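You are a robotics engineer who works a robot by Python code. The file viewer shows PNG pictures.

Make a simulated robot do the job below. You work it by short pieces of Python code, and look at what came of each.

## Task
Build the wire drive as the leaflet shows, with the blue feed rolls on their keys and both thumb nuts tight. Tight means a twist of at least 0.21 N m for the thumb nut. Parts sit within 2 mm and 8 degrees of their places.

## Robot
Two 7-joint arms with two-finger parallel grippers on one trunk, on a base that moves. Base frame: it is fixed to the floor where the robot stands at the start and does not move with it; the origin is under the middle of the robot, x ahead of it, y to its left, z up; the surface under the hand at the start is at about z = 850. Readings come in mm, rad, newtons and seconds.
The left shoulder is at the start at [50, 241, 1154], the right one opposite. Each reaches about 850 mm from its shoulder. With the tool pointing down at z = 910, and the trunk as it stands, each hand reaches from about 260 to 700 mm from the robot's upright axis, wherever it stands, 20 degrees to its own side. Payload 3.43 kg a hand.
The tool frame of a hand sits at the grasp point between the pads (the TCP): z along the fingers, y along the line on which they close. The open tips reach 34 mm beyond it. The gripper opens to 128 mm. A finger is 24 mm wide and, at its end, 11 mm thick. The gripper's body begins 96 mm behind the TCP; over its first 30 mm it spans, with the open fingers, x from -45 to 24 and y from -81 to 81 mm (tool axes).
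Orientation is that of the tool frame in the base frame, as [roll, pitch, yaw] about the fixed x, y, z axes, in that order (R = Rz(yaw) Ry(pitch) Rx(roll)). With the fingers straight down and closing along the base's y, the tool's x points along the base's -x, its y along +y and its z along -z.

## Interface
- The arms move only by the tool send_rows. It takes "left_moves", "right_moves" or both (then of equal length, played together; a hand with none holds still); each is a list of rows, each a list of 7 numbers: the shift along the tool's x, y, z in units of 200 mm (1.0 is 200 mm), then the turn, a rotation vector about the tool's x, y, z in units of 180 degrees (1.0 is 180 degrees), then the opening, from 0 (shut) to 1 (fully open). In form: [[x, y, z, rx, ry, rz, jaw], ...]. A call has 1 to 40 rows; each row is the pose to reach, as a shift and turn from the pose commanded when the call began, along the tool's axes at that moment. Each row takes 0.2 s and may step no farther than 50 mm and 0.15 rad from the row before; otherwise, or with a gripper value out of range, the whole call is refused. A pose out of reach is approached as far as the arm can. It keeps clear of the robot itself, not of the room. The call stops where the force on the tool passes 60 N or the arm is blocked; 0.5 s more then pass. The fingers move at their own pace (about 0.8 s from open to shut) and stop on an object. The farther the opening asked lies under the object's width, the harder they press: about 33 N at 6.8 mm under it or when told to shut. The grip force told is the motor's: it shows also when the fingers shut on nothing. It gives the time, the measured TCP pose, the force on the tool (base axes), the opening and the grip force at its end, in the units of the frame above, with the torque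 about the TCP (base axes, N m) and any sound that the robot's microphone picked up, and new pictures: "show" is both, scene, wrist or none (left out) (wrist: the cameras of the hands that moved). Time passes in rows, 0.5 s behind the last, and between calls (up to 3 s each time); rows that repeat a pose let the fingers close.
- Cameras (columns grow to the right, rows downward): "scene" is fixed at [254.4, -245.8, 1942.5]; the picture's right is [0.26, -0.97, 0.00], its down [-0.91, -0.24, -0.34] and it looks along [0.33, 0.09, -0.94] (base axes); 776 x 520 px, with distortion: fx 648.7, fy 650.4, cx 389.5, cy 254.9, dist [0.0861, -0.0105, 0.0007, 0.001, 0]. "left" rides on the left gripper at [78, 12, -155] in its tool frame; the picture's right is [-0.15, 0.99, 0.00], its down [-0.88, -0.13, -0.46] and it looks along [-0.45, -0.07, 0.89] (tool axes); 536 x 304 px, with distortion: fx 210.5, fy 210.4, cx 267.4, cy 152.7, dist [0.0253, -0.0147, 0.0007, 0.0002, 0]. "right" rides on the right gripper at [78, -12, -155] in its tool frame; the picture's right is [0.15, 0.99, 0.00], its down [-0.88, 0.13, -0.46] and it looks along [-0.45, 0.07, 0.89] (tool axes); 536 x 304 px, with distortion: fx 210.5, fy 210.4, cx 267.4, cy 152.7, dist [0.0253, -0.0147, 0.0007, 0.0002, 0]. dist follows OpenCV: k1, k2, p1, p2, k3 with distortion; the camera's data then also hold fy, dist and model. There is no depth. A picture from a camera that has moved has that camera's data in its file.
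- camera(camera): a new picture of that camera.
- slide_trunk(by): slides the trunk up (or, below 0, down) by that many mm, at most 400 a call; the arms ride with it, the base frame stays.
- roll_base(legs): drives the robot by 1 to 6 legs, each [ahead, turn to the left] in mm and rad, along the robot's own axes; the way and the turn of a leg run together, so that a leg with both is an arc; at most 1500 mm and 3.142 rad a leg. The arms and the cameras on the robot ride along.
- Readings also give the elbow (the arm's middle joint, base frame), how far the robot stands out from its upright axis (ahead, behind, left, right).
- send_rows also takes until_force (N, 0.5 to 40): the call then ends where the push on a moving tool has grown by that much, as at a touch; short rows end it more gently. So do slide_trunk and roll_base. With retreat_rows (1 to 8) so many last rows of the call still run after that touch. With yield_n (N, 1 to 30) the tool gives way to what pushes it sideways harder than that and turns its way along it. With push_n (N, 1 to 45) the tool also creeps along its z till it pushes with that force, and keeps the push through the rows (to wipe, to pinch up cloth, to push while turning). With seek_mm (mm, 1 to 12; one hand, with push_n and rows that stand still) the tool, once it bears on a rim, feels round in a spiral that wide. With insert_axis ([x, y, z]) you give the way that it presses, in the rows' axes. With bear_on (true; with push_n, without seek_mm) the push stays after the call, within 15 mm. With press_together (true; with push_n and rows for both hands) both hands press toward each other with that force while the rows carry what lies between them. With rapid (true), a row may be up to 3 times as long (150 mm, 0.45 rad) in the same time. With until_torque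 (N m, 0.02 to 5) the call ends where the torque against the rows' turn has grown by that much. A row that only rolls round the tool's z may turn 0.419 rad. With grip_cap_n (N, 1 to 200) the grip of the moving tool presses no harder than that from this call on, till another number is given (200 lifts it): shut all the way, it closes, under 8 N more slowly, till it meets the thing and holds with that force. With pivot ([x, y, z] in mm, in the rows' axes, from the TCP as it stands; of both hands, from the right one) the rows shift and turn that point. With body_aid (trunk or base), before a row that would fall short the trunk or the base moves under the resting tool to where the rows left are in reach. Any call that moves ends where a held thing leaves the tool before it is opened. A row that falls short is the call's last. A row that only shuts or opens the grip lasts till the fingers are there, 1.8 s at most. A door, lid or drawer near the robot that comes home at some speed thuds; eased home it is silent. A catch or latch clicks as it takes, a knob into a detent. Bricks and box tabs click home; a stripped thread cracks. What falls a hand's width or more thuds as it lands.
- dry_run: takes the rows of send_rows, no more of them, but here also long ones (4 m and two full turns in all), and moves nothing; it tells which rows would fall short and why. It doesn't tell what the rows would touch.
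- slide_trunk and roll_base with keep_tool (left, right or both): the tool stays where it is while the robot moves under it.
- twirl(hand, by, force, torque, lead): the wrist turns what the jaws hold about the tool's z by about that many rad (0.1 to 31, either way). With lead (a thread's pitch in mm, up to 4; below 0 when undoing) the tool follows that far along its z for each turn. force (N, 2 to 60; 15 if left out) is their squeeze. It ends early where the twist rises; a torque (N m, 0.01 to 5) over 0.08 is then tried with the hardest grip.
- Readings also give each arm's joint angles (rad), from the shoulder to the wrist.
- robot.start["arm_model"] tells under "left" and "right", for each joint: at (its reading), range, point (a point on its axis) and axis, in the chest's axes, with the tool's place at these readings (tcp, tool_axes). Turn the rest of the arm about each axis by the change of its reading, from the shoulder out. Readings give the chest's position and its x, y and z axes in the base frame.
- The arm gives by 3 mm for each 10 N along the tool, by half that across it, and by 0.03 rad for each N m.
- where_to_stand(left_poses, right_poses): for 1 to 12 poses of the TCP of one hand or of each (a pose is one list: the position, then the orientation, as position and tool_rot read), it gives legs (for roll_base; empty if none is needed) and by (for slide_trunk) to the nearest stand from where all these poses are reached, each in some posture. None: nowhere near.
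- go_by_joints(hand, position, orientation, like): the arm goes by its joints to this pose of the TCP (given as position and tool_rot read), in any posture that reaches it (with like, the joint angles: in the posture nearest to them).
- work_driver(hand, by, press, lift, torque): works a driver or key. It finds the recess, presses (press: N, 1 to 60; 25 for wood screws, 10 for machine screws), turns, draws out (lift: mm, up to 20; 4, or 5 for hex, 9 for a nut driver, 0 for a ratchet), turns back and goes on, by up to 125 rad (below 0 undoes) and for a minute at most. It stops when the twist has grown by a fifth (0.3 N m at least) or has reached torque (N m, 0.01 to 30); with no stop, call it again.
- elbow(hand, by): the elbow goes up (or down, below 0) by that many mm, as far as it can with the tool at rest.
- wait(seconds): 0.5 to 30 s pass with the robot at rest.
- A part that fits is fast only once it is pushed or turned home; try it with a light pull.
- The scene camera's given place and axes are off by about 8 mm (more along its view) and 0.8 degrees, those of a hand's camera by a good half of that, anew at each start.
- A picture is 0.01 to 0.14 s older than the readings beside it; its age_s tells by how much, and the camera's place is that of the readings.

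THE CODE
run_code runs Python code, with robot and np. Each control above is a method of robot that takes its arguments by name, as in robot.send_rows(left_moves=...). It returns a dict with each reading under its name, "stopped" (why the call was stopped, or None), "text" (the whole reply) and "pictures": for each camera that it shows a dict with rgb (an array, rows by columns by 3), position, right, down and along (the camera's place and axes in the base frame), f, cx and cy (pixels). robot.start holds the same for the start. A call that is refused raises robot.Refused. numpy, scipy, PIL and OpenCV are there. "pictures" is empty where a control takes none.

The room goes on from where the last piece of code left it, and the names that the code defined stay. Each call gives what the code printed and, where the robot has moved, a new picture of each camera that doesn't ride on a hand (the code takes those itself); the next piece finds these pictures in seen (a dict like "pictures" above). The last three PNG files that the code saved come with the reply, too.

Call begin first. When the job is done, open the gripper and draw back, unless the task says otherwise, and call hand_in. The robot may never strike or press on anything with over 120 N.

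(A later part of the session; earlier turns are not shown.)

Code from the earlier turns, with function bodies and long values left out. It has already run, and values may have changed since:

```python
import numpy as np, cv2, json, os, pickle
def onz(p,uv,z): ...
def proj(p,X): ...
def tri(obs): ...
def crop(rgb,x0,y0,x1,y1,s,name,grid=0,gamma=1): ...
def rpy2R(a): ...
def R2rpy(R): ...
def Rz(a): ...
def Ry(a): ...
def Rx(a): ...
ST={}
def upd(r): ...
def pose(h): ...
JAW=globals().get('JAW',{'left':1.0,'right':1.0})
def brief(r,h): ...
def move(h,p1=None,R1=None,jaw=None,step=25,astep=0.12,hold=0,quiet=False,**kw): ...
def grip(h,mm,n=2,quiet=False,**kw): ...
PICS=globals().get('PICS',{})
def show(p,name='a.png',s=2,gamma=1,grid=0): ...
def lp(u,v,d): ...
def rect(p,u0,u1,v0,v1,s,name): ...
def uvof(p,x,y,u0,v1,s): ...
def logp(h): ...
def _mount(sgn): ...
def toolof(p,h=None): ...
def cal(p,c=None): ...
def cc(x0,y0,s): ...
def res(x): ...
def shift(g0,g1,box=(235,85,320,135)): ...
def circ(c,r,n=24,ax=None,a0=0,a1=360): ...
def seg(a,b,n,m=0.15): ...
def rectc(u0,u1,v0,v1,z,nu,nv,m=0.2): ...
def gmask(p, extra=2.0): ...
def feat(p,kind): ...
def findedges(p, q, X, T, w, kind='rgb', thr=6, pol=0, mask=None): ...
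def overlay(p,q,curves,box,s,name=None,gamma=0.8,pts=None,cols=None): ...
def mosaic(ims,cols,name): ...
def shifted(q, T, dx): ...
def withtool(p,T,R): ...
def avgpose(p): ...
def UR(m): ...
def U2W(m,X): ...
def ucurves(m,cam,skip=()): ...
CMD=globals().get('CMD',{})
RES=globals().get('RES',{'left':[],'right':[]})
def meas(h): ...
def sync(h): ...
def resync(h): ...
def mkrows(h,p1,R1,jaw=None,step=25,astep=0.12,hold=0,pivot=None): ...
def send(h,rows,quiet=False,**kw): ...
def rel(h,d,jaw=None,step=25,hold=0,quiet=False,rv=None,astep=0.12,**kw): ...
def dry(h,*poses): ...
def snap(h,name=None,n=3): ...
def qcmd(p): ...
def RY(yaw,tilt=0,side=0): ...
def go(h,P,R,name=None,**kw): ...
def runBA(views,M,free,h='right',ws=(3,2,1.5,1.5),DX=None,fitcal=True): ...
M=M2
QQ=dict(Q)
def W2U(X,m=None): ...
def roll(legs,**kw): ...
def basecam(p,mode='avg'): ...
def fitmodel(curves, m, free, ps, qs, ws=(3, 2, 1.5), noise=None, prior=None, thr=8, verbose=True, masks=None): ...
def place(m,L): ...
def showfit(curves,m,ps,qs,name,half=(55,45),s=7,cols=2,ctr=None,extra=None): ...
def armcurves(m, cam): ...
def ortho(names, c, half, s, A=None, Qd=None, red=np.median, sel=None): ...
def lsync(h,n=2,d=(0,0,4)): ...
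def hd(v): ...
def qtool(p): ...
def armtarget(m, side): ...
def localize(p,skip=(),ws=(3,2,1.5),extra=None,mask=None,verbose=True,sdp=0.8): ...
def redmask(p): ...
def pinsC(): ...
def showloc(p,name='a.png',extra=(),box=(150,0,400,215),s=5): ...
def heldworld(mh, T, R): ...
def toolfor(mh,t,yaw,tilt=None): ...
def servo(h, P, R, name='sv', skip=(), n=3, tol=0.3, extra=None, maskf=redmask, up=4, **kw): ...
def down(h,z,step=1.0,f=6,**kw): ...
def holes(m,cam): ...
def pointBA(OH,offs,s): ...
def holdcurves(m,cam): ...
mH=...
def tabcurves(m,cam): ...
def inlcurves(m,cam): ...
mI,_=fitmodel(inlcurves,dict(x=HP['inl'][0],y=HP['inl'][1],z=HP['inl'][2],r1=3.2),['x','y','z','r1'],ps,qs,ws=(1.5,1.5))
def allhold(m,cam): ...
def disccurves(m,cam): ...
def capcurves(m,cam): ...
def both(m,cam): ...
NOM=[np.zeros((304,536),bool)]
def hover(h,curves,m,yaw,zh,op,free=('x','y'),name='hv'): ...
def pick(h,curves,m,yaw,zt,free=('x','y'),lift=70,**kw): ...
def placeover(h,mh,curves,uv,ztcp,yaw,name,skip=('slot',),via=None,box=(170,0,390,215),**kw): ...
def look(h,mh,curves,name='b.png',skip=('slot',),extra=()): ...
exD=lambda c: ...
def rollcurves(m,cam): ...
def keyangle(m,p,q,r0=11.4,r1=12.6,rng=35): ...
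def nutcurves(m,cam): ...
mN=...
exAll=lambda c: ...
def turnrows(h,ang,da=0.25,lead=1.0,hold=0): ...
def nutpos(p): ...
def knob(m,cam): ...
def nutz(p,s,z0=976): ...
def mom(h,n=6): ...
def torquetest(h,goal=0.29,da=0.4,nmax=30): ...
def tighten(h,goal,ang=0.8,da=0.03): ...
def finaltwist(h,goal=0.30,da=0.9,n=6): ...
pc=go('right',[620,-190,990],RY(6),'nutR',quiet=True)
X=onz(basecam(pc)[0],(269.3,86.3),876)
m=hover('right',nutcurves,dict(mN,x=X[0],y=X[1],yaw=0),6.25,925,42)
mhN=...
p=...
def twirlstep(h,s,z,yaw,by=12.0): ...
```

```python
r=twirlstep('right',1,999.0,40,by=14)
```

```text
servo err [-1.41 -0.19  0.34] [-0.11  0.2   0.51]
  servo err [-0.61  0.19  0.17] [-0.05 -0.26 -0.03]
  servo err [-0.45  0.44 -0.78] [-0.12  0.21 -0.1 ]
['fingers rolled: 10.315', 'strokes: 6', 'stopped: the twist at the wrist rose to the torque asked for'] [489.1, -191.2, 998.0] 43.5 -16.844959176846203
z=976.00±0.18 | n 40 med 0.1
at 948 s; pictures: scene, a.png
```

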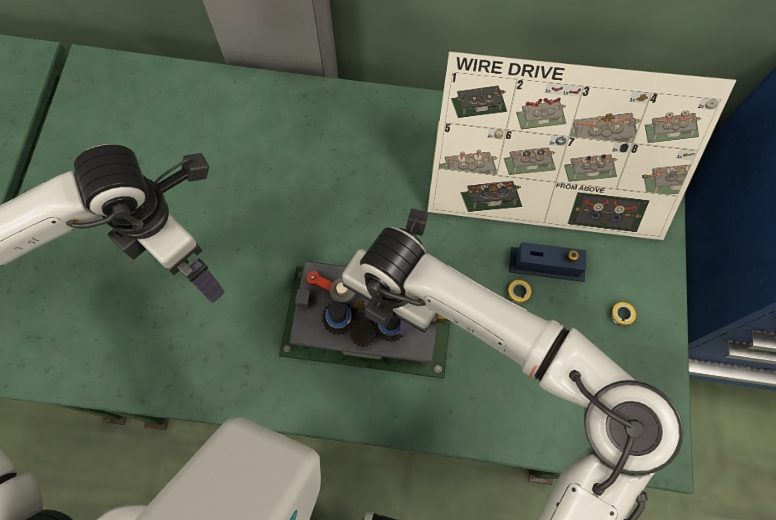

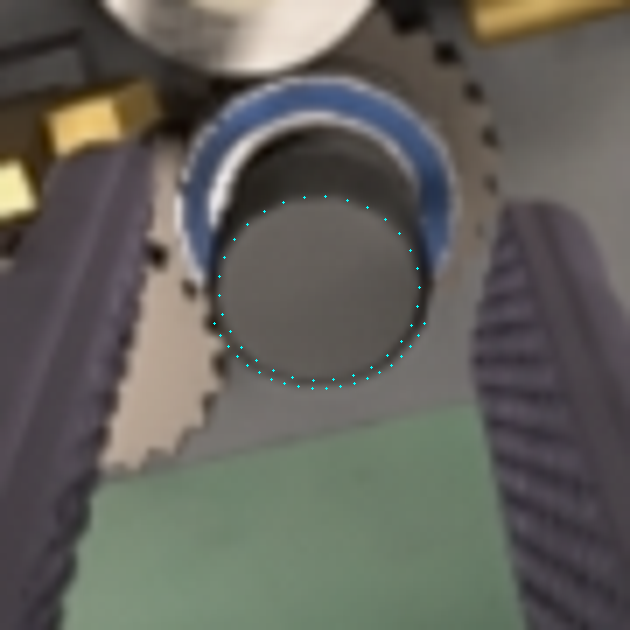

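```python
finaltwist('right')
sync('right'); rel('right',[0,0,30],step=6); rel('right',[0,0,30],quiet=True)
go('right',[520,-420,1080],RY(6),jaw=128,quiet=True)
IV=[]
go('left',[480,60,1060],RY(-84),quiet=True)
for n,Pu,R in [('i0',[-150,0,1000],RY(-84,45)),('i1',[-165,0,975],RY(-84,65)),('i2',[-110,0,1020],RY(-84,20)),('i3',[-100,0,1020],RY(-84,-10)),('i4',[-150,0,1010],RY(-30,0)),('i5',[-160,0,1010],RY(50,0))]:
    P=U2W(M,Pu)
    if dry('left',(P,R)):
        p=go('left',P,R,n,hold=1,quiet=True); localize(p,skip=('slot','sL','sR'),mask=redmask(p),extra=exAll); IV.append(n); QQ[n]=p['q']
ims=[]
for n in IV:
    p=PICS[n]; u=proj(p['q'],U2W(M,[-105,0,943])).round().astype(int); b=np.maximum(u-[35,35],0)
    ims.append(crop(p['rgb'],b[0],b[1],b[0]+70,b[1]+70,7,None,gamma=0.6))
mosaic(ims,3,'a.png')
```

```text
twist readings [np.float64(0.27), np.float64(0.25), np.float64(0.29), np.float64(0.29), np.float64(0.3)]
t=954.9 r at [ 489.13 -190.88  997.92] d=[-0.2 -0.1 -0.2] F=[0.6, -0.6, -0.5] M=[-0.02, -0.01, 0.0] op=36.3 gf=0.1 j7=1.588 
t=956.3 r at [ 488.17 -190.18 1028.27] d=[-1.   0.7  0.4] F=[0.2, 0.4, 0.1] M=[0.01, 0.02, 0.01] op=36.3 gf=0.0 j7=1.573 
every row is in reach
loc [ 489.76    2.65 1000.2 ] dx [-0.34 -0.14 -0.08] n 233 med 0.18 vs cmd [1.24 0.15 0.2 ] [-0.15  0.15 -0.14]
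every row is in reach
loc [488.48  17.87 975.77] dx [-0.13  0.19  0.02] n 226 med 0.24 vs cmd [1.59 0.45 0.77] [ 0.11 -0.1   0.28]
every row is in reach
loc [ 493.64  -36.08 1019.68] dx [ 0.04 -0.09 -1.07] n 186 med 0.15 vs cmd [ 0.76  1.18 -0.32] [0.16 0.11 0.09]
every row is in reach
loc [ 494.13  -46.6  1020.49] dx [ 0.66 -0.3   0.26] n 126 med 0.27 vs cmd [0.17 0.6  0.49] [0.1 0.2 0.1]
every row is in reach
loc [ 489.02    2.34 1009.27] dx [-0.33  0.54 -1.2 ] n 152 med 0.18 vs cmd [ 0.5  -0.16 -0.73] [0.18 0.   0.11]
every row is in reach
loc [ 486.91   12.68 1010.14] dx [-0.54  1.18 -0.52] n 112 med 0.13 vs cmd [-0.52  0.24  0.14] [-0.11  0.01  0.27]
at 973 s; pictures: scene, a.png
```

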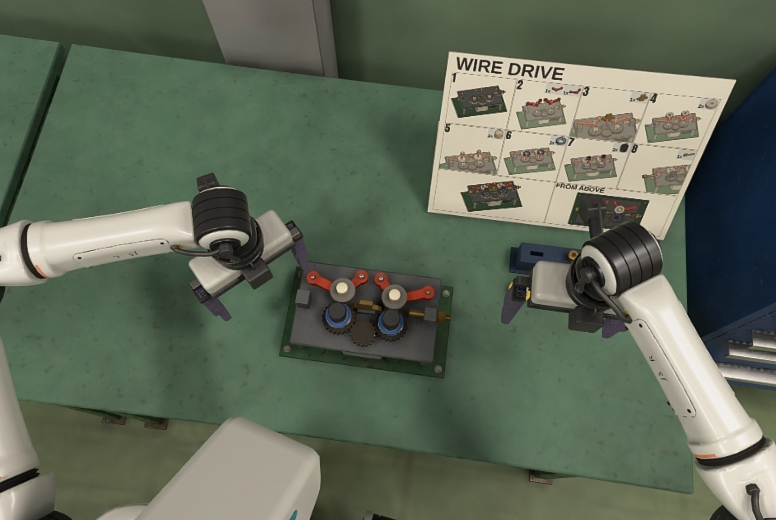

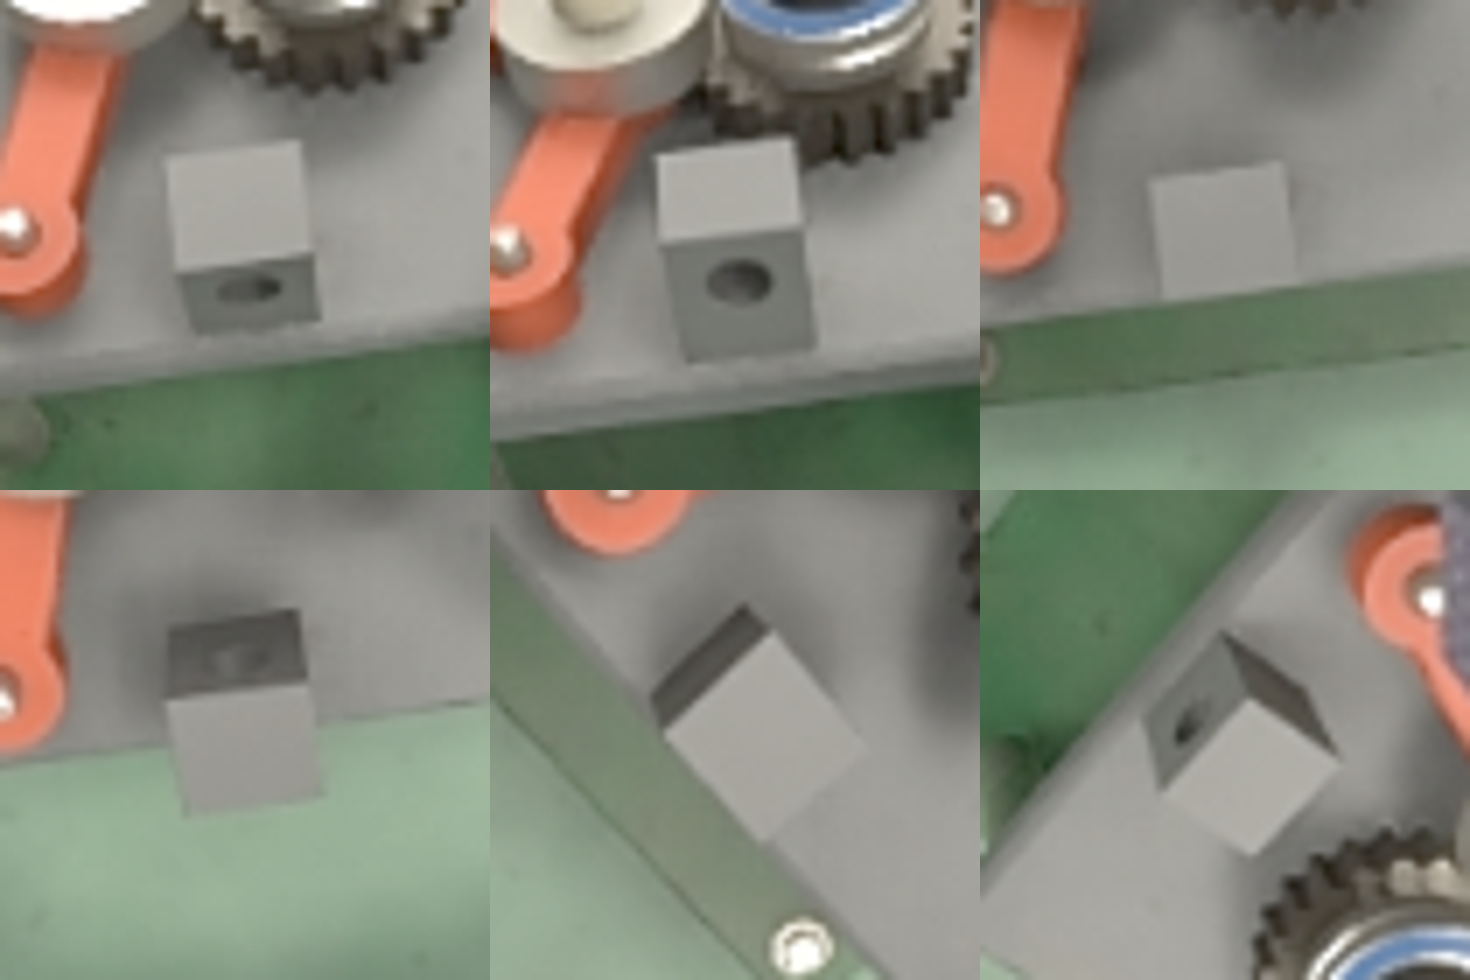

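```python
AXU=np.array([[0,0,1.],[1,0,0],[0,1,0]])  # columns: v, z, u
def borecurves(m,cam):
    X,T=circ((m['u'],m['v'],m['z']),m['r'],24,ax=AXU); return [(U2W(M,X),T@UR(M).T,'l',0)]
ps=[PICS[n] for n in('i0','i1','i5')]+[PICS['l8'],PICS['c2']]; qs=[QQ[n] for n in('i0','i1','i5','l8','c2')]
mBo,_=fitmodel(borecurves,dict(u=-112.1,v=0,z=943,r=5.2),['v','z','r'],ps[:2],qs[:2],ws=(2,1.5,1.2),thr=4)
mBo2,_=fitmodel(borecurves,mBo,['u','v','z','r'],ps[:3],qs[:3],ws=(1.2,1.2),thr=4)
face=[U2W(M,k[0]) for k in [seg((-112.1,-10.9,953.7),(-112.1,10.9,953.7),8,0),seg((-112.1,-10.9,924.8),(-112.1,10.9,924.8),8,0),seg((-112.1,-10.9,924.8),(-112.1,-10.9,953.7),8,0),seg((-112.1,10.9,924.8),(-112.1,10.9,953.7),8,0)]]
showfit(borecurves,mBo,ps[:3],qs[:3],'a.png',half=(25,25),s=10,cols=3,extra=face)
rect(PICS['leaf6'],230,400,-10,80,9,'b.png')
```

```text
v=0.19±0.10 z=942.59±0.15 r=5.17±0.09 | n 45 med 0.09
u=-112.47±0.19 v=0.14±0.09 z=943.11±0.31 r=5.13±0.08 | n 67 med 0.09
at 973 s; pictures: a.png, b.png
```

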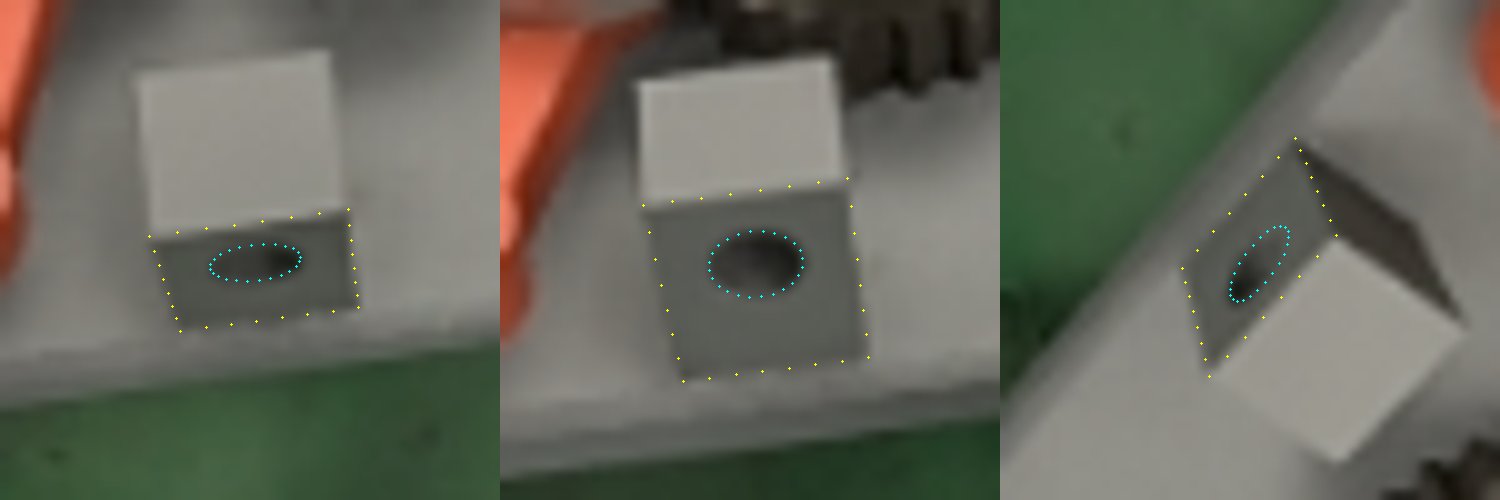

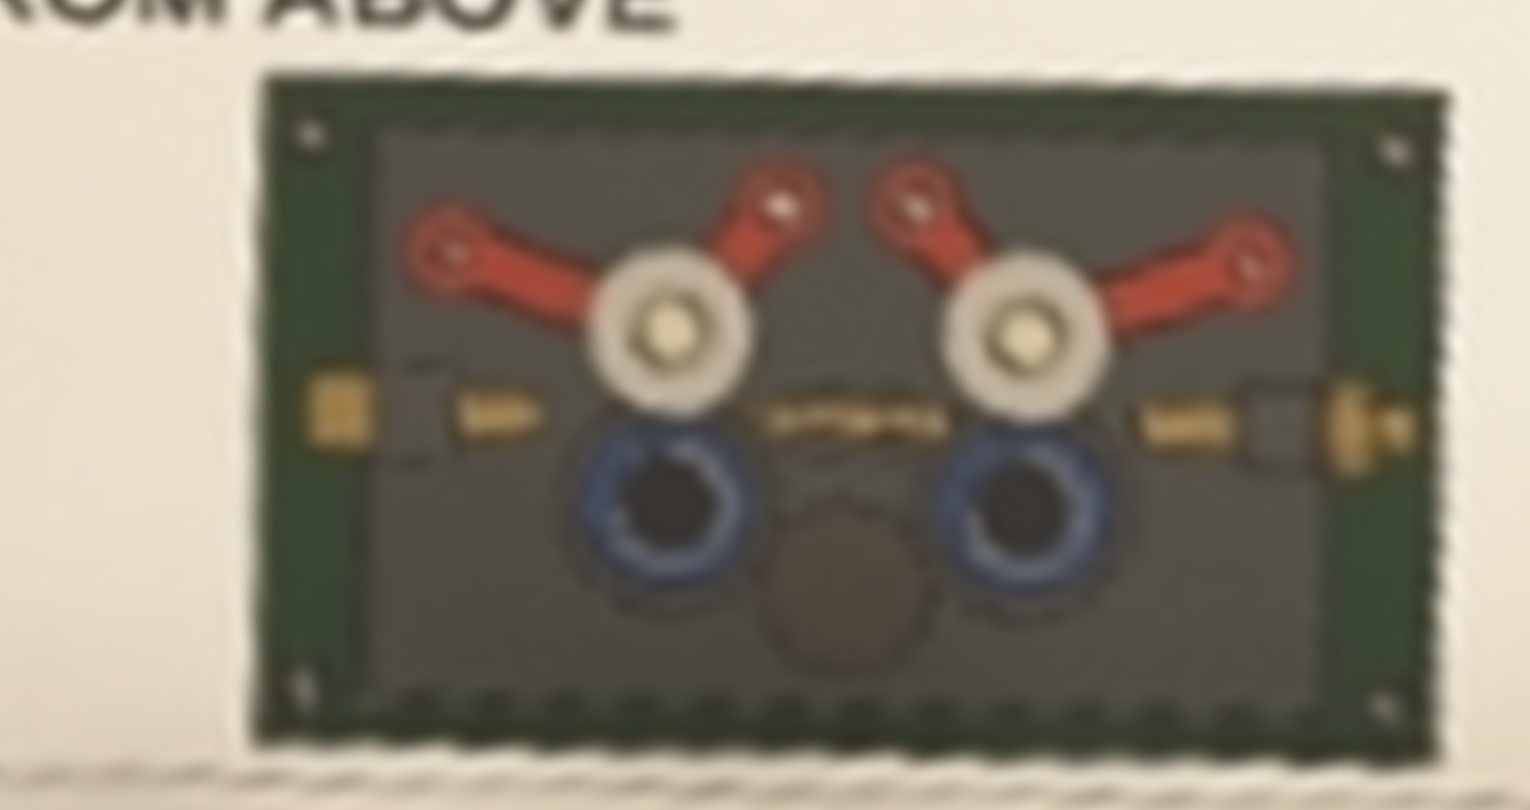

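```python
RI=RY(M['yaw']-90,90); print(RI.round(2))
go('left',U2W(M,[-190,0,1050]),RY(-84,0),quiet=True)
dry('left',(U2W(M,[-210,0,1020]),RY(-84,60)),(U2W(M,[-210,0,980]),RI),(U2W(M,[-200,0,942.7]),RI),(U2W(M,[-146,0,942.7]),RI))
print(robot.where_to_stand(left_poses=[list(U2W(M,[u,0,942.7]))+list(R2rpy(RI)) for u in(-210,-146)])['text'])
go('left',[480,120,1100],RY(-40),quiet=True)
go('right',[440,-400,1130],RY(6),quiet=True)
r=roll([[0,-0.86],[75,0]])
print(CMD['left'][0],hd(CMD['left'][1][:,0]))
dry('left',([670,-459,1020],RY(-84)),([685,-459,990],RY(-84)),([685,-459,930],RY(-84)))
```

```text
[[ 0.   -0.99  0.11]
 [-0.   -0.11 -0.99]
 [ 1.    0.   -0.  ]]
every row is in reach
solution.py:74: UserWarning: Gimbal lock detected. Setting third angle to zero since it is not possible to uniquely determine all angles.
legs: []
by: 0.0
[91.2, -190.0, -0.866] None [88.9, -190.2, 1169.1] chest axes: [[0.6486, -0.7611, -0.0006], [0.7611, 0.6486, 0.0], [0.0004, -0.0004, 1.0]]
[ 567.3  -357.28 1099.76] -88.89923186790696
every row is in reach
at 984 s; pictures: scene
```

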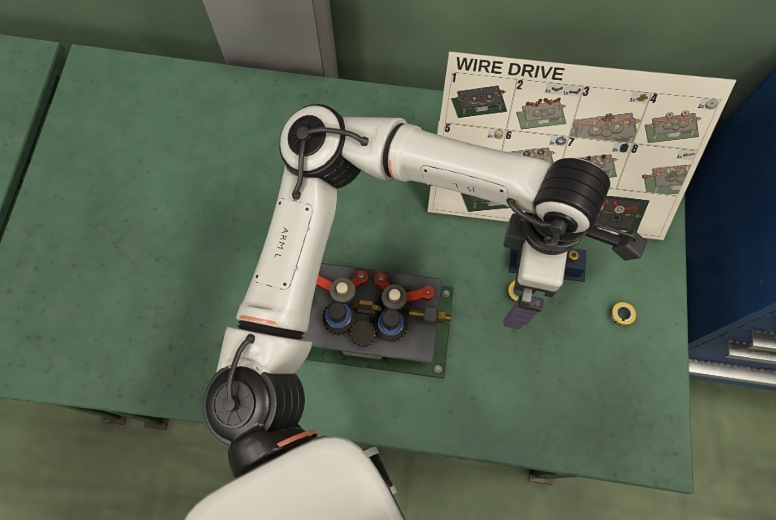

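```python
Gi=np.array([mI['x'],mI['y'],0]); Ri=RY(-83.75)
go('left',Gi+[-20,0,1030],Ri,jaw=32,quiet=True); go('left',Gi+[0,0,990],Ri,quiet=True); go('left',Gi+[0,0,958],Ri,step=10)
lsync('left')
p=snap('left','pi',4); q=qcmd(p)
def allhold2(m,cam):
    d=np.array([m['dx'],m['dy'],m['dz']]); return [(X+d,T,k,pl) for X,T,k,pl in holdcurves(mH,cam)+inlcurves(mI,cam)]
d,_=fitmodel(allhold2,dict(dx=0,dy=0,dz=0),['dx','dy','dz'],[p],[q],prior=dict(dz=0.4),thr=4)
mi,_=fitmodel(inlcurves,dict(mI,x=mI['x']+d['dx'],y=mI['y']+d['dy']),['x','y'],[p],[q],ws=(1.5,1.5))
showfit(allhold2,d,[p],[q],'a.png',half=(45,45),s=9,ctr=[mi['x'],mi['y'],905],extra=[circ((mi['x'],mi['y'],z),9,24)[0] for z in(910.4,895.4)])
```

```text
t=988.0 l at [ 684.85 -458.87  958.01] d=[-0.1  0.3  0. ] F=[0.4, 0.6, 0.0] M=[-0.02, 0.03, -0.01] op=31.9 gf=0.0 j7=-0.11 
lsync [ 0.1  -0.15  0.31 -0.28  0.03  0.14]
dx=-0.83±0.10 dy=0.30±0.14 dz=0.10±0.30 | n 57 med 0.24
x=684.03±0.19 y=-458.68±0.18 | n 16 med 0.3
at 990 s; pictures: scene, a.png
```

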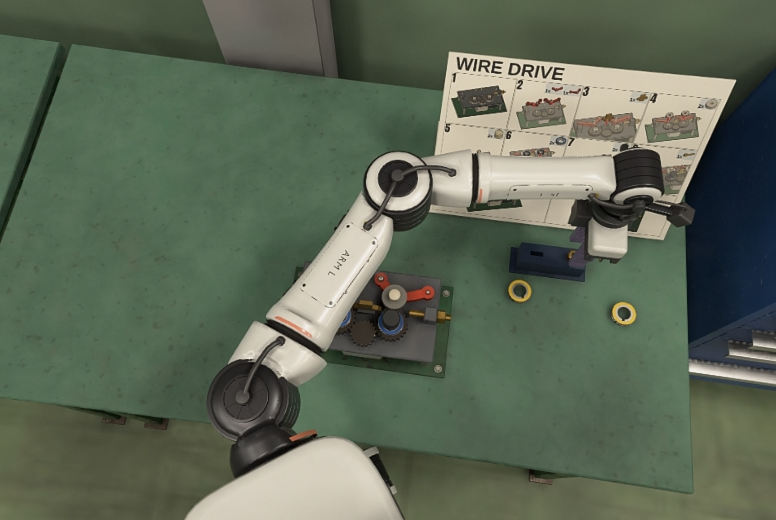

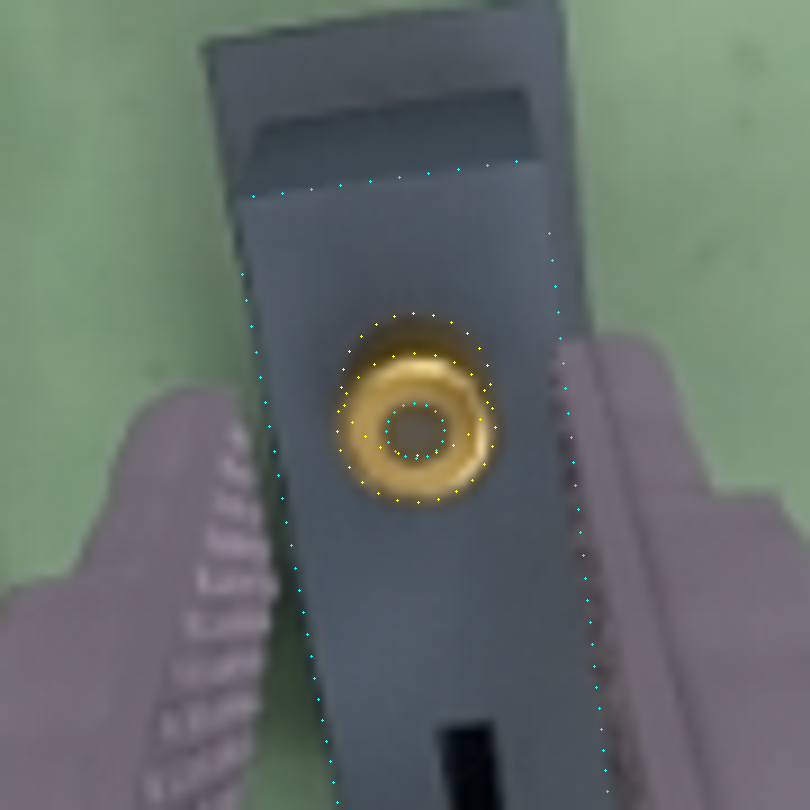

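```python
Gi=np.array([mi['x'],mi['y'],0])
r=go('left',Gi+[0,0,932],Ri,step=3,until_force=4)
if not r['stopped']:
    grip('left',0,2); p1=snap('left','pi1',4)
    r=rel('left',[0,0,50],step=2,until_force=12)
    if not r['stopped']: rel('left',[0,0,40])
    p2=snap('left','pi2',4); q=qtool(p2)
    mhI,_=fitmodel(inlcurves,dict(mI,x=0,y=0,z=911.4-932),['x','y'],[p1],[q],masks=NOM,ws=(2,1.5))
    mhI,_=fitmodel(inlcurves,mhI,['x','y'],[p2],[q],masks=NOM,ws=(2,1.5))
    x,y=mhI['x'],mhI['y']
    showfit(inlcurves,mhI,[p1,p2],[q,q],'a.png',half=(30,38),s=12,ctr=[x,y,-35],extra=[circ((x,y,-21.6),9,24)[0],circ((x,y,-36.6),9,24)[0],circ((x,y,-76.6),4.8,16)[0]])
```

```text
t=992.7 l at [ 684.75 -458.48  931.94] d=[ 0.7  0.2 -0.1] F=[-0.6, 0.0, 0.0] M=[-0.01, 0.02, 0.0] op=31.9 gf=0.0 j7=-0.112 
t=993.7 l at [ 684.8  -458.33  931.79] d=[ 0.8  0.4 -0.2] F=[1.5, 0.7, 0.5] M=[0.03, 0.0, 0.03] op=16.7 gf=33.5 j7=-0.112 
t=999.0 l at [ 684.35 -459.34  983.33] d=[ 0.3 -0.7  1.3] F=[-0.3, -0.4, 0.2] M=[0.01, -0.02, 0.01] op=16.7 gf=33.5 j7=-0.117 
t=999.8 l at [ 684.04 -458.53 1023.01] d=[0.  0.2 1. ] F=[0.9, 0.1, -0.4] M=[0.0, 0.0, -0.01] op=16.7 gf=33.1 j7=-0.131 
x=-0.03±0.20 y=-0.13±0.18 | n 16 med 0.39
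x=0.10±0.20 y=-0.13±0.17 | n 16 med 0.35
at 1000 s; pictures: scene, a.png
```

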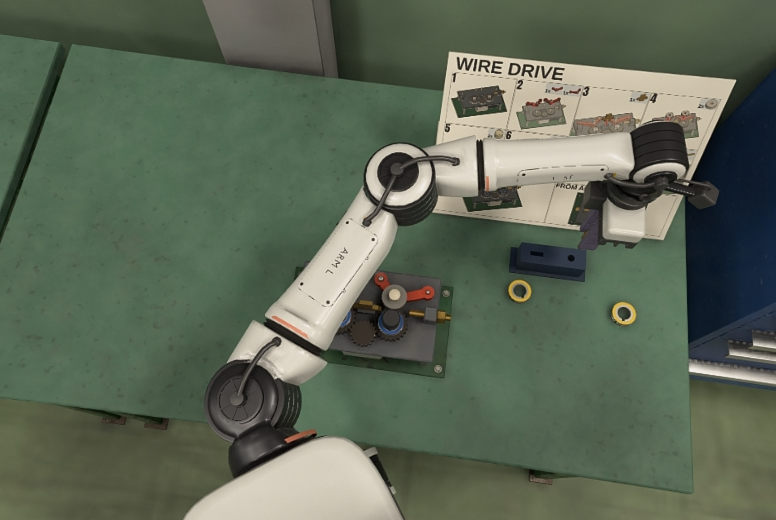

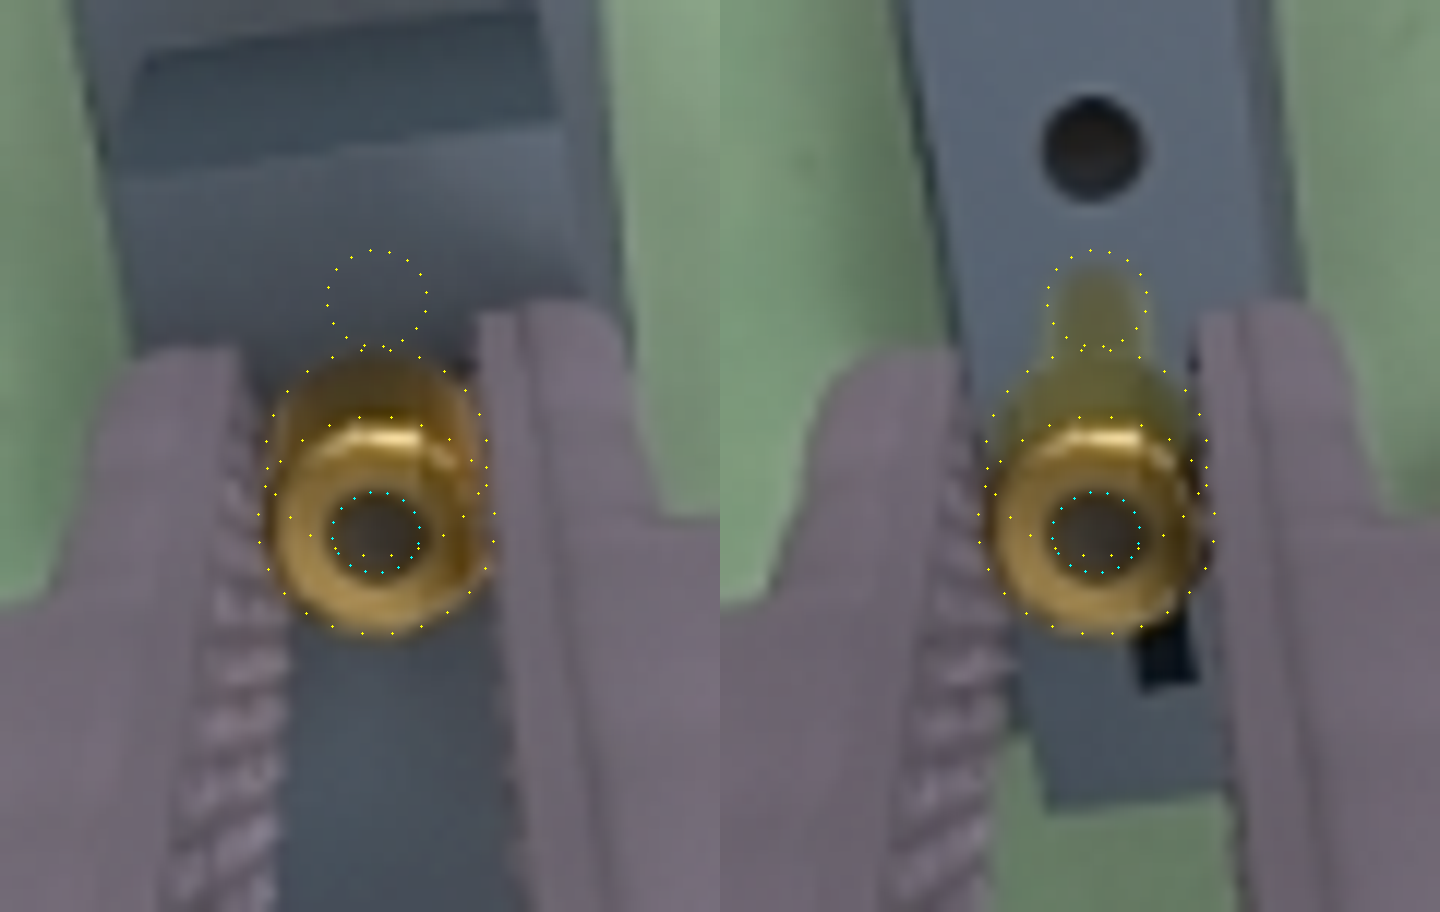

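```python
go('left',[640,-420,1120],Ri,quiet=True); go('left',[570,-360,1125],Ri,quiet=True)
r=roll([[-75,0],[0,0.86]])
print(CMD['left'][0],hd(CMD['left'][1][:,0]))
W=[(U2W(M,[-230,0,1090]),RY(-84,0)),(U2W(M,[-240,0,1030]),RY(-84,55)),(U2W(M,[-235,0,985]),RI),(U2W(M,[-225,0,942.7]),RI)]
if dry('left',*W,(U2W(M,[-146,0,942.7]),RI)):
    for P,R in W[:3]: go('left',P,R,astep=0.1)
    print(ST['left_elbow'],ST['left_joint angles'])
    p=snap('left','ins0'); show(p,'a.png',2,0.8)
```

```text
[39.3, -134.7, -0.003] None [40.0, -131.9, 1175.1] chest axes: [[1.0, -0.003, 0.0], [0.003, 1.0, 0.0], [0.0, 0.0, 1.0]]
[ 482.85  120.95 1125.7 ] -34.2695234358852
every row is in reach
t=1008.5 l at [ 480.5    81.65 1089.31] d=[ 0.7 -0.4 -0.7] F=[0.1, 0.2, -0.6] M=[0.02, 0.02, 0.0] op=16.7 gf=32.6 j7=-0.466 
t=1011.0 l at [ 479.76   93.03 1029.97] d=[ 1.   1.1 -0. ] F=[-0.3, -0.9, -1.2] M=[-0.01, -0.02, 0.01] op=16.7 gf=32.7 j7=-1.201 
t=1012.7 l at [481.    87.31 985.48] d=[1.7 0.3 0.5] F=[-0.2, -0.1, -0.7] M=[0.04, 0.01, 0.01] op=16.7 gf=33.3 j7=-2.028 
[190.1, 395.7, 1111.1] [0.948, 1.239, -1.395, 1.552, -0.009, 1.162, -2.028]
at 1013 s; pictures: scene, a.png
```

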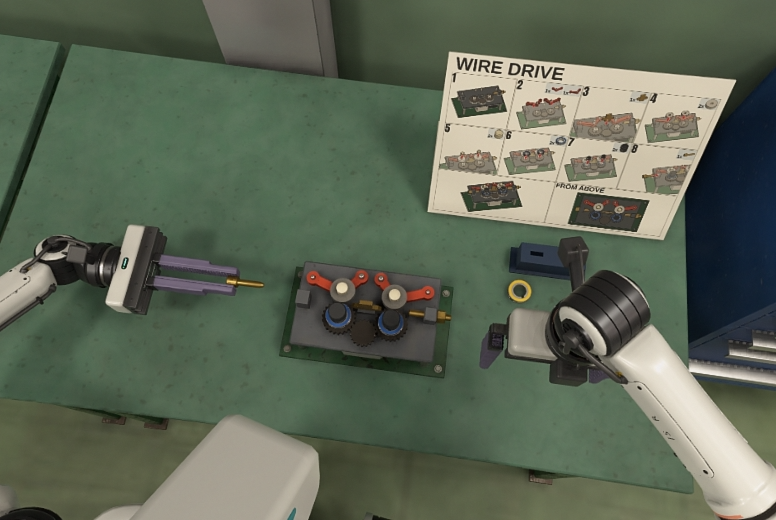

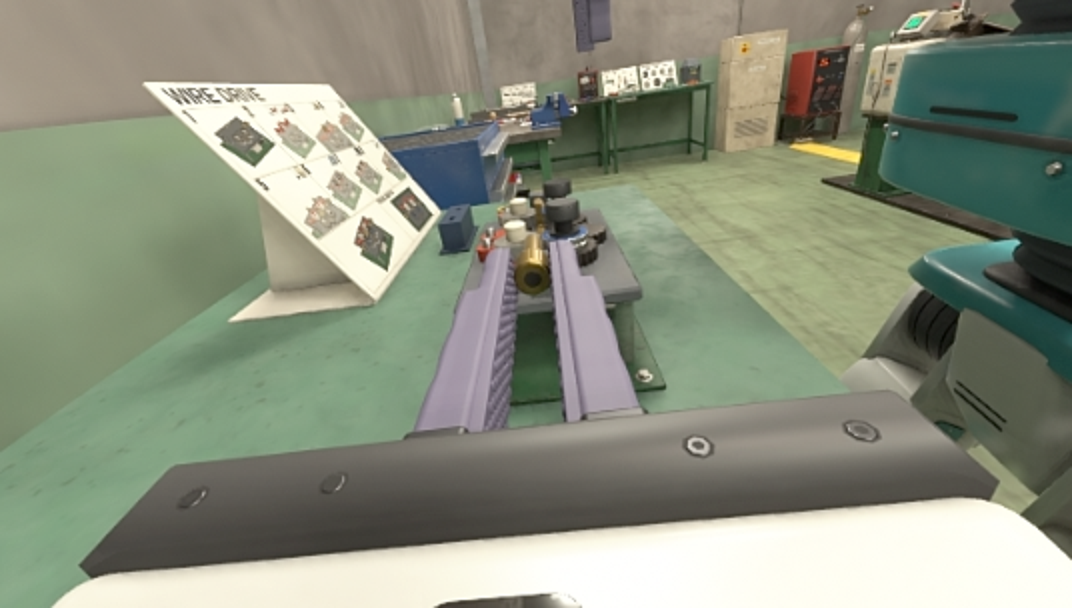

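```python
go('left',U2W(M,[-225,0,943]),RI,step=10); go('left',U2W(M,[-205,0,942.7]),RI,step=5,hold=1)
LV=[]
for n,Pu,R in [('w0',[-60,0,1030],RY(96)),('w1',[-100,70,1030],RY(15))]:
    P=U2W(M,Pu)
    if dry('right',(P+[0,0,30],R),(P,R)):
        go('right',P+[0,0,30],R,quiet=True); p=go('right',P,R,n,hold=1); localize(p,skip=('slot','sL','sR'),mask=redmask(p),extra=exAll); LV.append(n)
pl=snap('left','wl'); localize(pl,skip=('slot','sL','sR'),mask=redmask(pl),extra=exAll); print(W2U(pl['T']))
axis=[U2W(M,seg((-170,0.1,942.7),(-90,0.1,942.7),41,0)[0]),borecurves(mBo,None)[0][0]]
ims=[]
for p in [PICS[n] for n in LV]+[pl]:
    u=proj(p['q'],U2W(M,[-135,0,943])); ims.append(overlay(p,p['q'],axis,(u[0]-38,u[1]-48,u[0]+38,u[1]+48),7,gamma=0.7))
mosaic(ims,3,'a.png')
```

```text
t=1014.2 l at [481.46  76.28 942.28] d=[ 1.1 -0.8 -0.7] F=[0.5, 0.1, -0.1] M=[0.03, -0.02, -0.01] op=16.7 gf=33.7 j7=-2.107 
t=1015.5 l at [483.52  57.98 942.75] d=[1.  0.8 0. ] F=[0.5, 0.2, -0.5] M=[-0.01, -0.02, -0.02] op=16.7 gf=33.0 j7=-2.115 
every row is in reach
t=1019.4 r at [ 498.62  -86.95 1028.92] d=[ 0.3  0.  -1.1] F=[0.2, 0.0, 0.0] M=[-0.01, -0.02, -0.02] op=127.8 gf=0.0 j7=-0.401 
loc [ 498.48  -86.52 1029.39] dx [-0.14  0.43  0.47] n 228 med 0.15 vs cmd [ 0.16  0.45 -0.61] [ 0.16  0.16 -0.08]
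every row is in reach
t=1023.4 r at [ 563.39  -38.99 1028.77] d=[-0.2  0.6 -1.2] F=[-0.4, -0.2, -0.7] M=[0.01, 0.0, 0.02] op=127.8 gf=0.1 j7=0.709 
loc [ 562.82  -38.77 1028.29] dx [-0.57  0.22 -0.48] n 182 med 0.2 vs cmd [-0.73  0.81 -1.71] [ 0.07 -0.21  0.06]
loc [484.42  57.94 942.21] dx [ 1.16 -0.2  -0.24] n 180 med 0.28 vs cmd [ 1.89  0.77 -0.49] [ 0.19  0.05 -0.05]
[-205.56    1.96  942.21]
at 1023 s; pictures: scene, a.png
```

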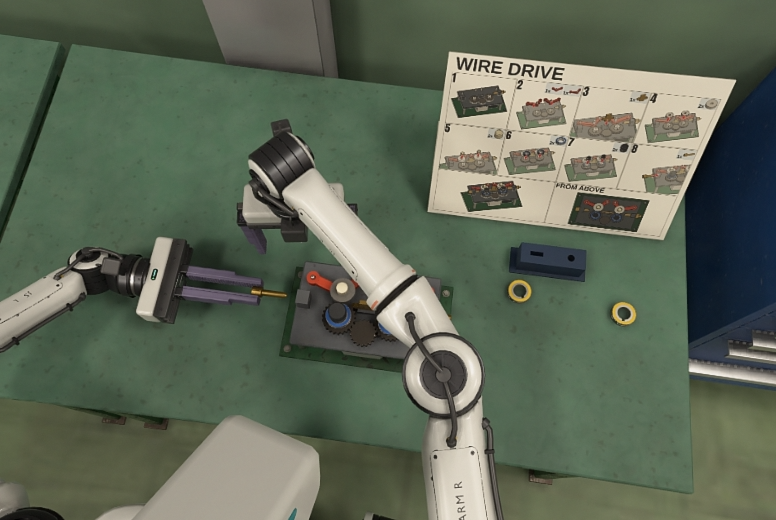

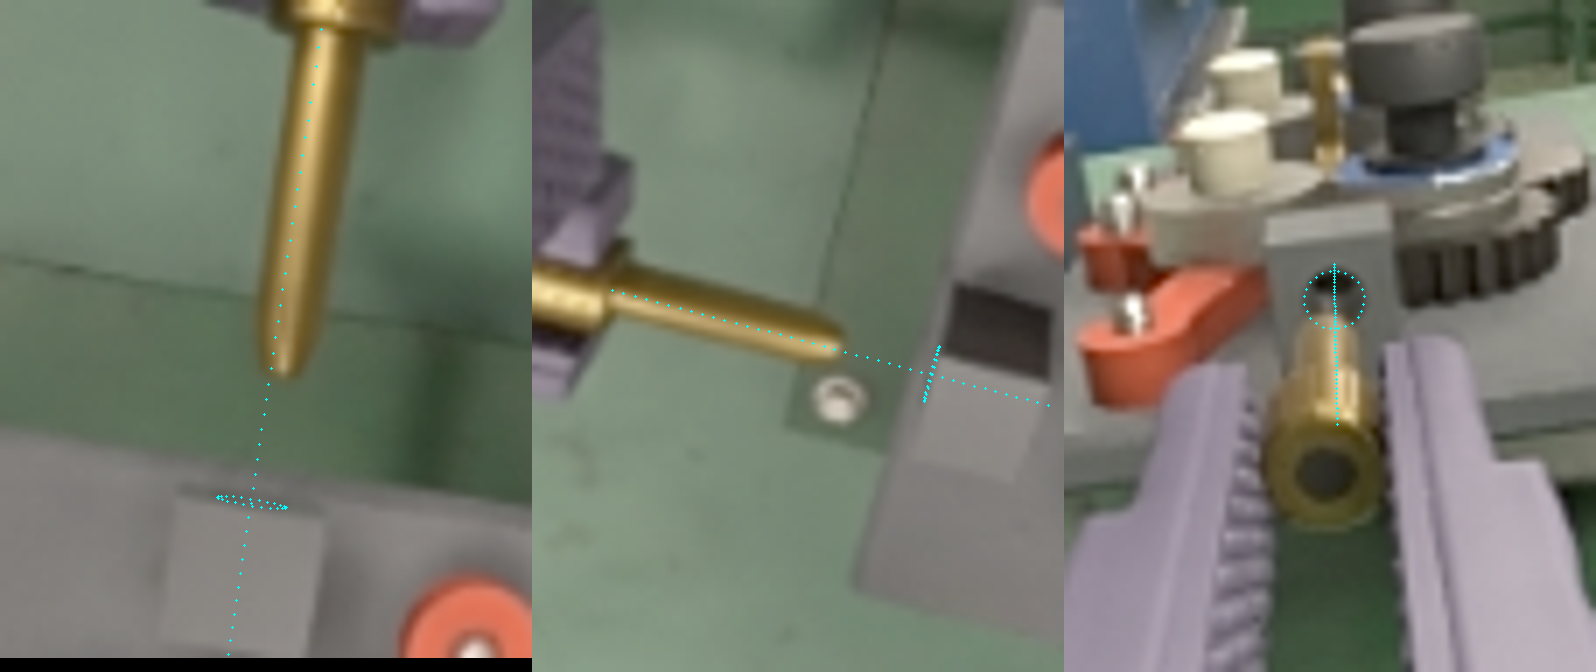

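```python
def tubecurves(m,cam):
    c=W2U(cam); A=np.array([m['u0'],m['v0'],m['z0']]); B=np.array([m['u0']+28,m['v1'],m['z1']]); e=(B-A)/np.linalg.norm(B-A)
    n=np.cross(e,c-A); n/=np.linalg.norm(n); L=[]
    for s in(1,-1):
        X,T=seg(A+s*n*m['r'],B+s*n*m['r'],20,0); L.append((U2W(M,X),T@UR(M).T,'y',0))
    return L
ps=[PICS[n] for n in LV]
mt,_=fitmodel(tubecurves,dict(u0=-165,v0=1.7,v1=1.7,z0=942.5,z1=942.5,r=4.9),['v0','v1','z0','z1','r'],ps,[p['q'] for p in ps],ws=(2,1.5),masks=NOM*2,thr=4)
showfit(tubecurves,mt,ps,[p['q'] for p in ps],'a.png',half=(35,35),s=8)
q=qtool(pl); mhI,_=fitmodel(inlcurves,dict(mhI,r1=3.7),['x','y','r1'],[pl],[q],masks=NOM,ws=(1.5,1.5))
```

```text
v0=2.02±0.11 v1=1.85±0.11 z0=944.70±0.33 z1=944.00±0.32 r=4.09±0.05 | n 75 med 0.07
x=-0.00±0.13 y=-0.13±0.15 r1=3.72±0.10 | n 13 med 0.04
at 1023 s; pictures: a.png
```

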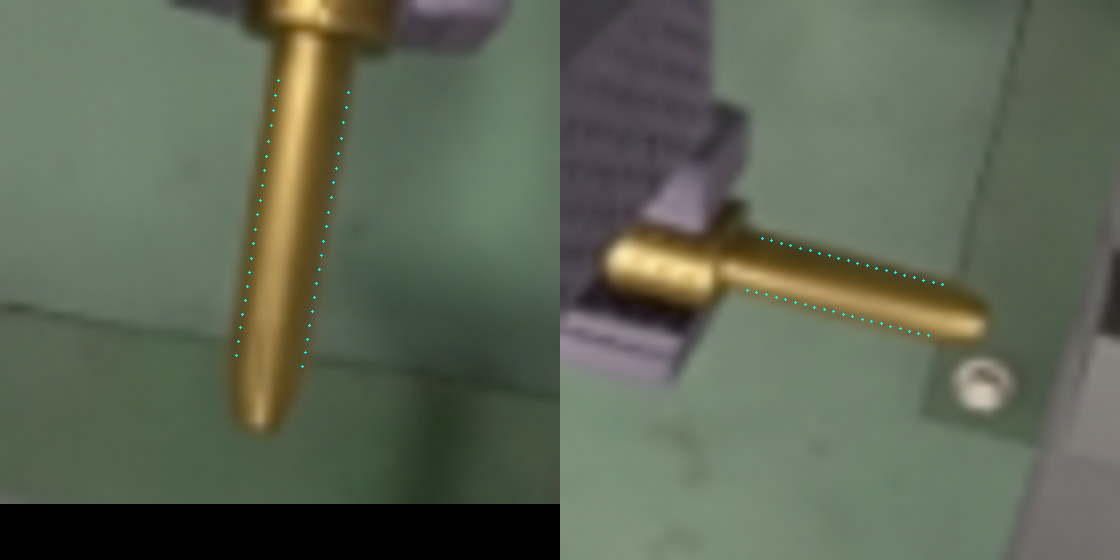

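```python
CMD['left']=(pl['T'],CMD['left'][1]); RES['left']=[]
go('left',U2W(M,[-199,0.2,942.8]),RI,step=2,hold=1)
pl=snap('left','wl'); localize(pl,skip=('slot','sL','sR'),mask=redmask(pl),extra=exAll); e=W2U(pl['T'])-[-199,0.2,942.8]; print(e)
if np.abs(e[1:]).max()>0.5:
    CMD['left']=(CMD['left'][0]+0.6*(pl['T']-CMD['left'][0]),RI)
    go('left',U2W(M,[-194,0.2,942.8]),RI,step=2,hold=1)
    pl=snap('left','wl'); localize(pl,skip=('slot','sL','sR'),mask=redmask(pl),extra=exAll); print(W2U(pl['T']))
r=go('left',U2W(M,[-172,0.2,942.8]),RI,step=1,until_force=6)
pl=snap('left','wl'); localize(pl,skip=('slot','sL','sR'),mask=redmask(pl),extra=exAll); print(W2U(pl['T']))
pr=snap('right','wr'); localize(pr,skip=('slot','sL','sR'),mask=redmask(pr),extra=exAll,verbose=False)
ims=[]
for p in (pr,pl):
    u=proj(p['q'],U2W(M,[-115,0,943])); ims.append(overlay(p,p['q'],axis,(u[0]-45,u[1]-40,u[0]+45,u[1]+40),8,gamma=0.7))
mosaic(ims,2,'a.png')
```

```text
t=1024.5 l at [483.03  50.49 942.61] d=[-0.4 -0.7 -0.2] F=[0.0, -0.3, -0.6] M=[0.02, 0.01, -0.03] op=16.7 gf=32.7 j7=-2.115 
loc [482.19  50.08 942.6 ] dx [-0.84 -0.41 -0.01] n 177 med 0.29 vs cmd [-1.19 -1.15 -0.2 ] [0.22 0.01 0.02]
[ 1.01 -1.31 -0.2 ]
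t=1025.4 l at [483.75  46.14 942.71] d=[-0.2 -0.1 -0.1] F=[0.5, 0.4, 0.4] M=[0.07, 0.03, 0.03] op=16.7 gf=33.0 j7=-2.112 
loc [484.05  45.33 942.93] dx [ 0.31 -0.81  0.22] n 178 med 0.31 vs cmd [ 0.13 -0.93  0.13] [ 0.26  0.02 -0.06]
[-193.06    0.22  942.93]
t=1030.1 l at [486.33  25.82 942.55] d=[ 0.   1.4 -0.3] F=[-1.4, 0.6, -1.4] M=[0.05, -0.02, -0.01] op=16.7 gf=33.2 j7=-2.108 
loc [486.43  25.   942.45] dx [ 0.1  -0.82 -0.1 ] n 167 med 0.26 vs cmd [ 0.1   0.61 -0.35] [ 0.03 -0.02 -0.07]
[-172.59    0.37  942.45]
at 1030 s; pictures: scene, a.png
```

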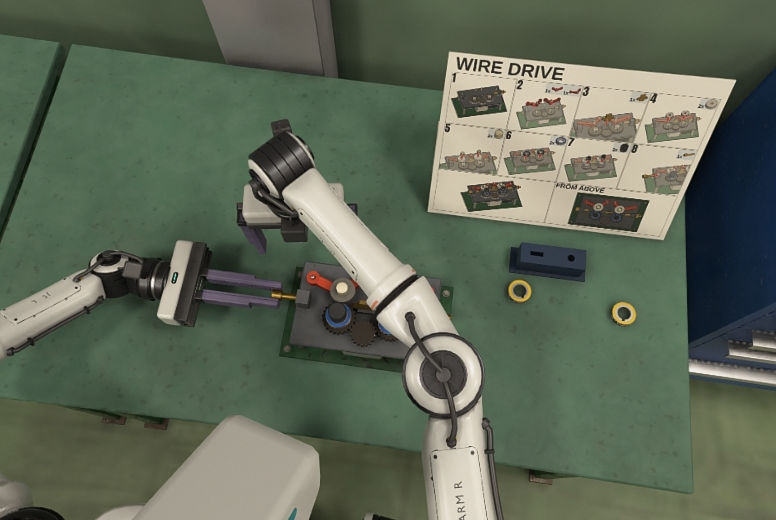

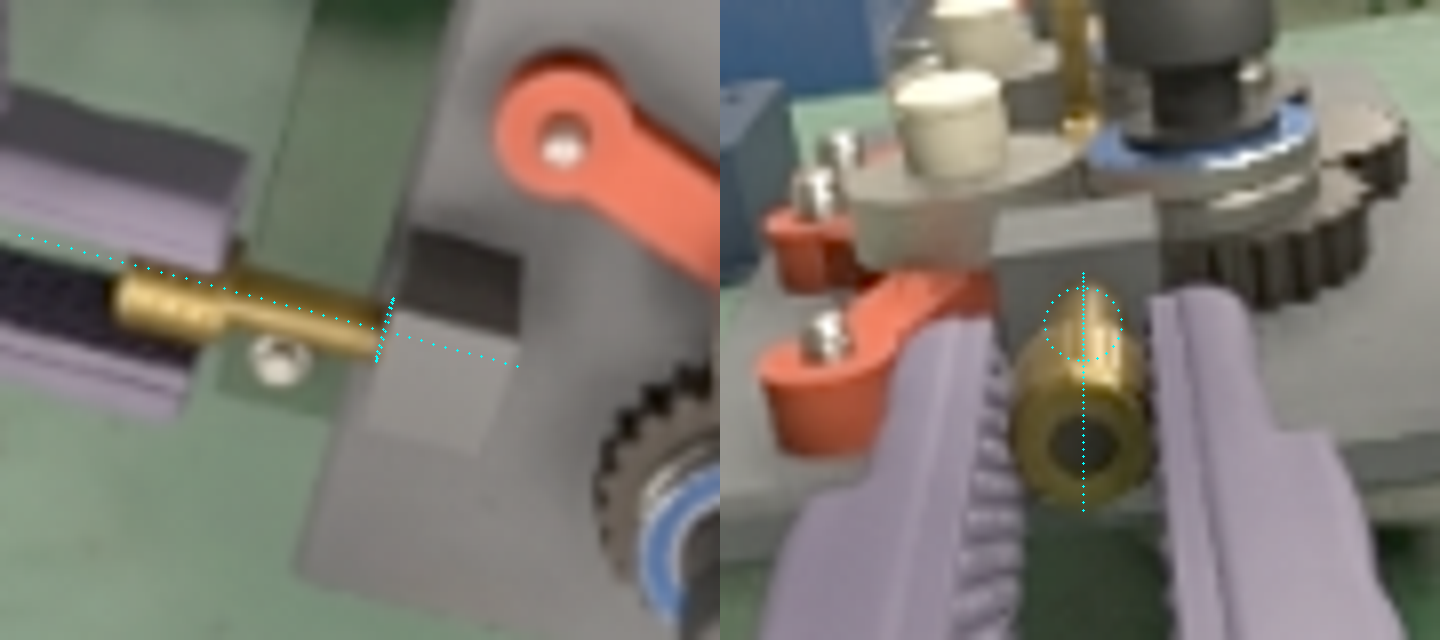

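```python
r=go('left',U2W(M,[-143,0.2,942.8]),RI,step=1,until_force=7)
pl=snap('left','wl'); localize(pl,skip=('slot','sL','sR'),mask=redmask(pl),extra=exAll); print(W2U(pl['T']))
pr=snap('right','wr'); localize(pr,skip=('slot','sL','sR'),mask=redmask(pr),extra=exAll,verbose=False)
ims=[]
for p in (pr,pl):
    u=proj(p['q'],U2W(M,[-105,0,943])); ims.append(overlay(p,p['q'],axis[1:],(u[0]-45,u[1]-40,u[0]+45,u[1]+40),8,gamma=0.7))
mosaic(ims,2,'a.png')
```

```text
t=1036.3 l at [488.55   1.55 942.5 ] d=[-0.9  6.  -0.3] F=[-0.8, 1.5, -1.6] M=[0.07, 0.0, -0.02] op=16.7 gf=33.0 j7=-2.1 LINE stopped in row 28 (left hand): the force on the tool changed by as much as was asked; the commanded pose now lies on the row's line, as far along as the tool got
loc [489.16   0.22 942.39] dx [ 0.6  -1.33 -0.11] n 156 med 0.25 vs cmd [ 0.34 -1.36 -0.41] [ 0.02 -0.06 -0.07]
[-147.67    0.39  942.39]
at 1036 s; pictures: scene, a.png
```

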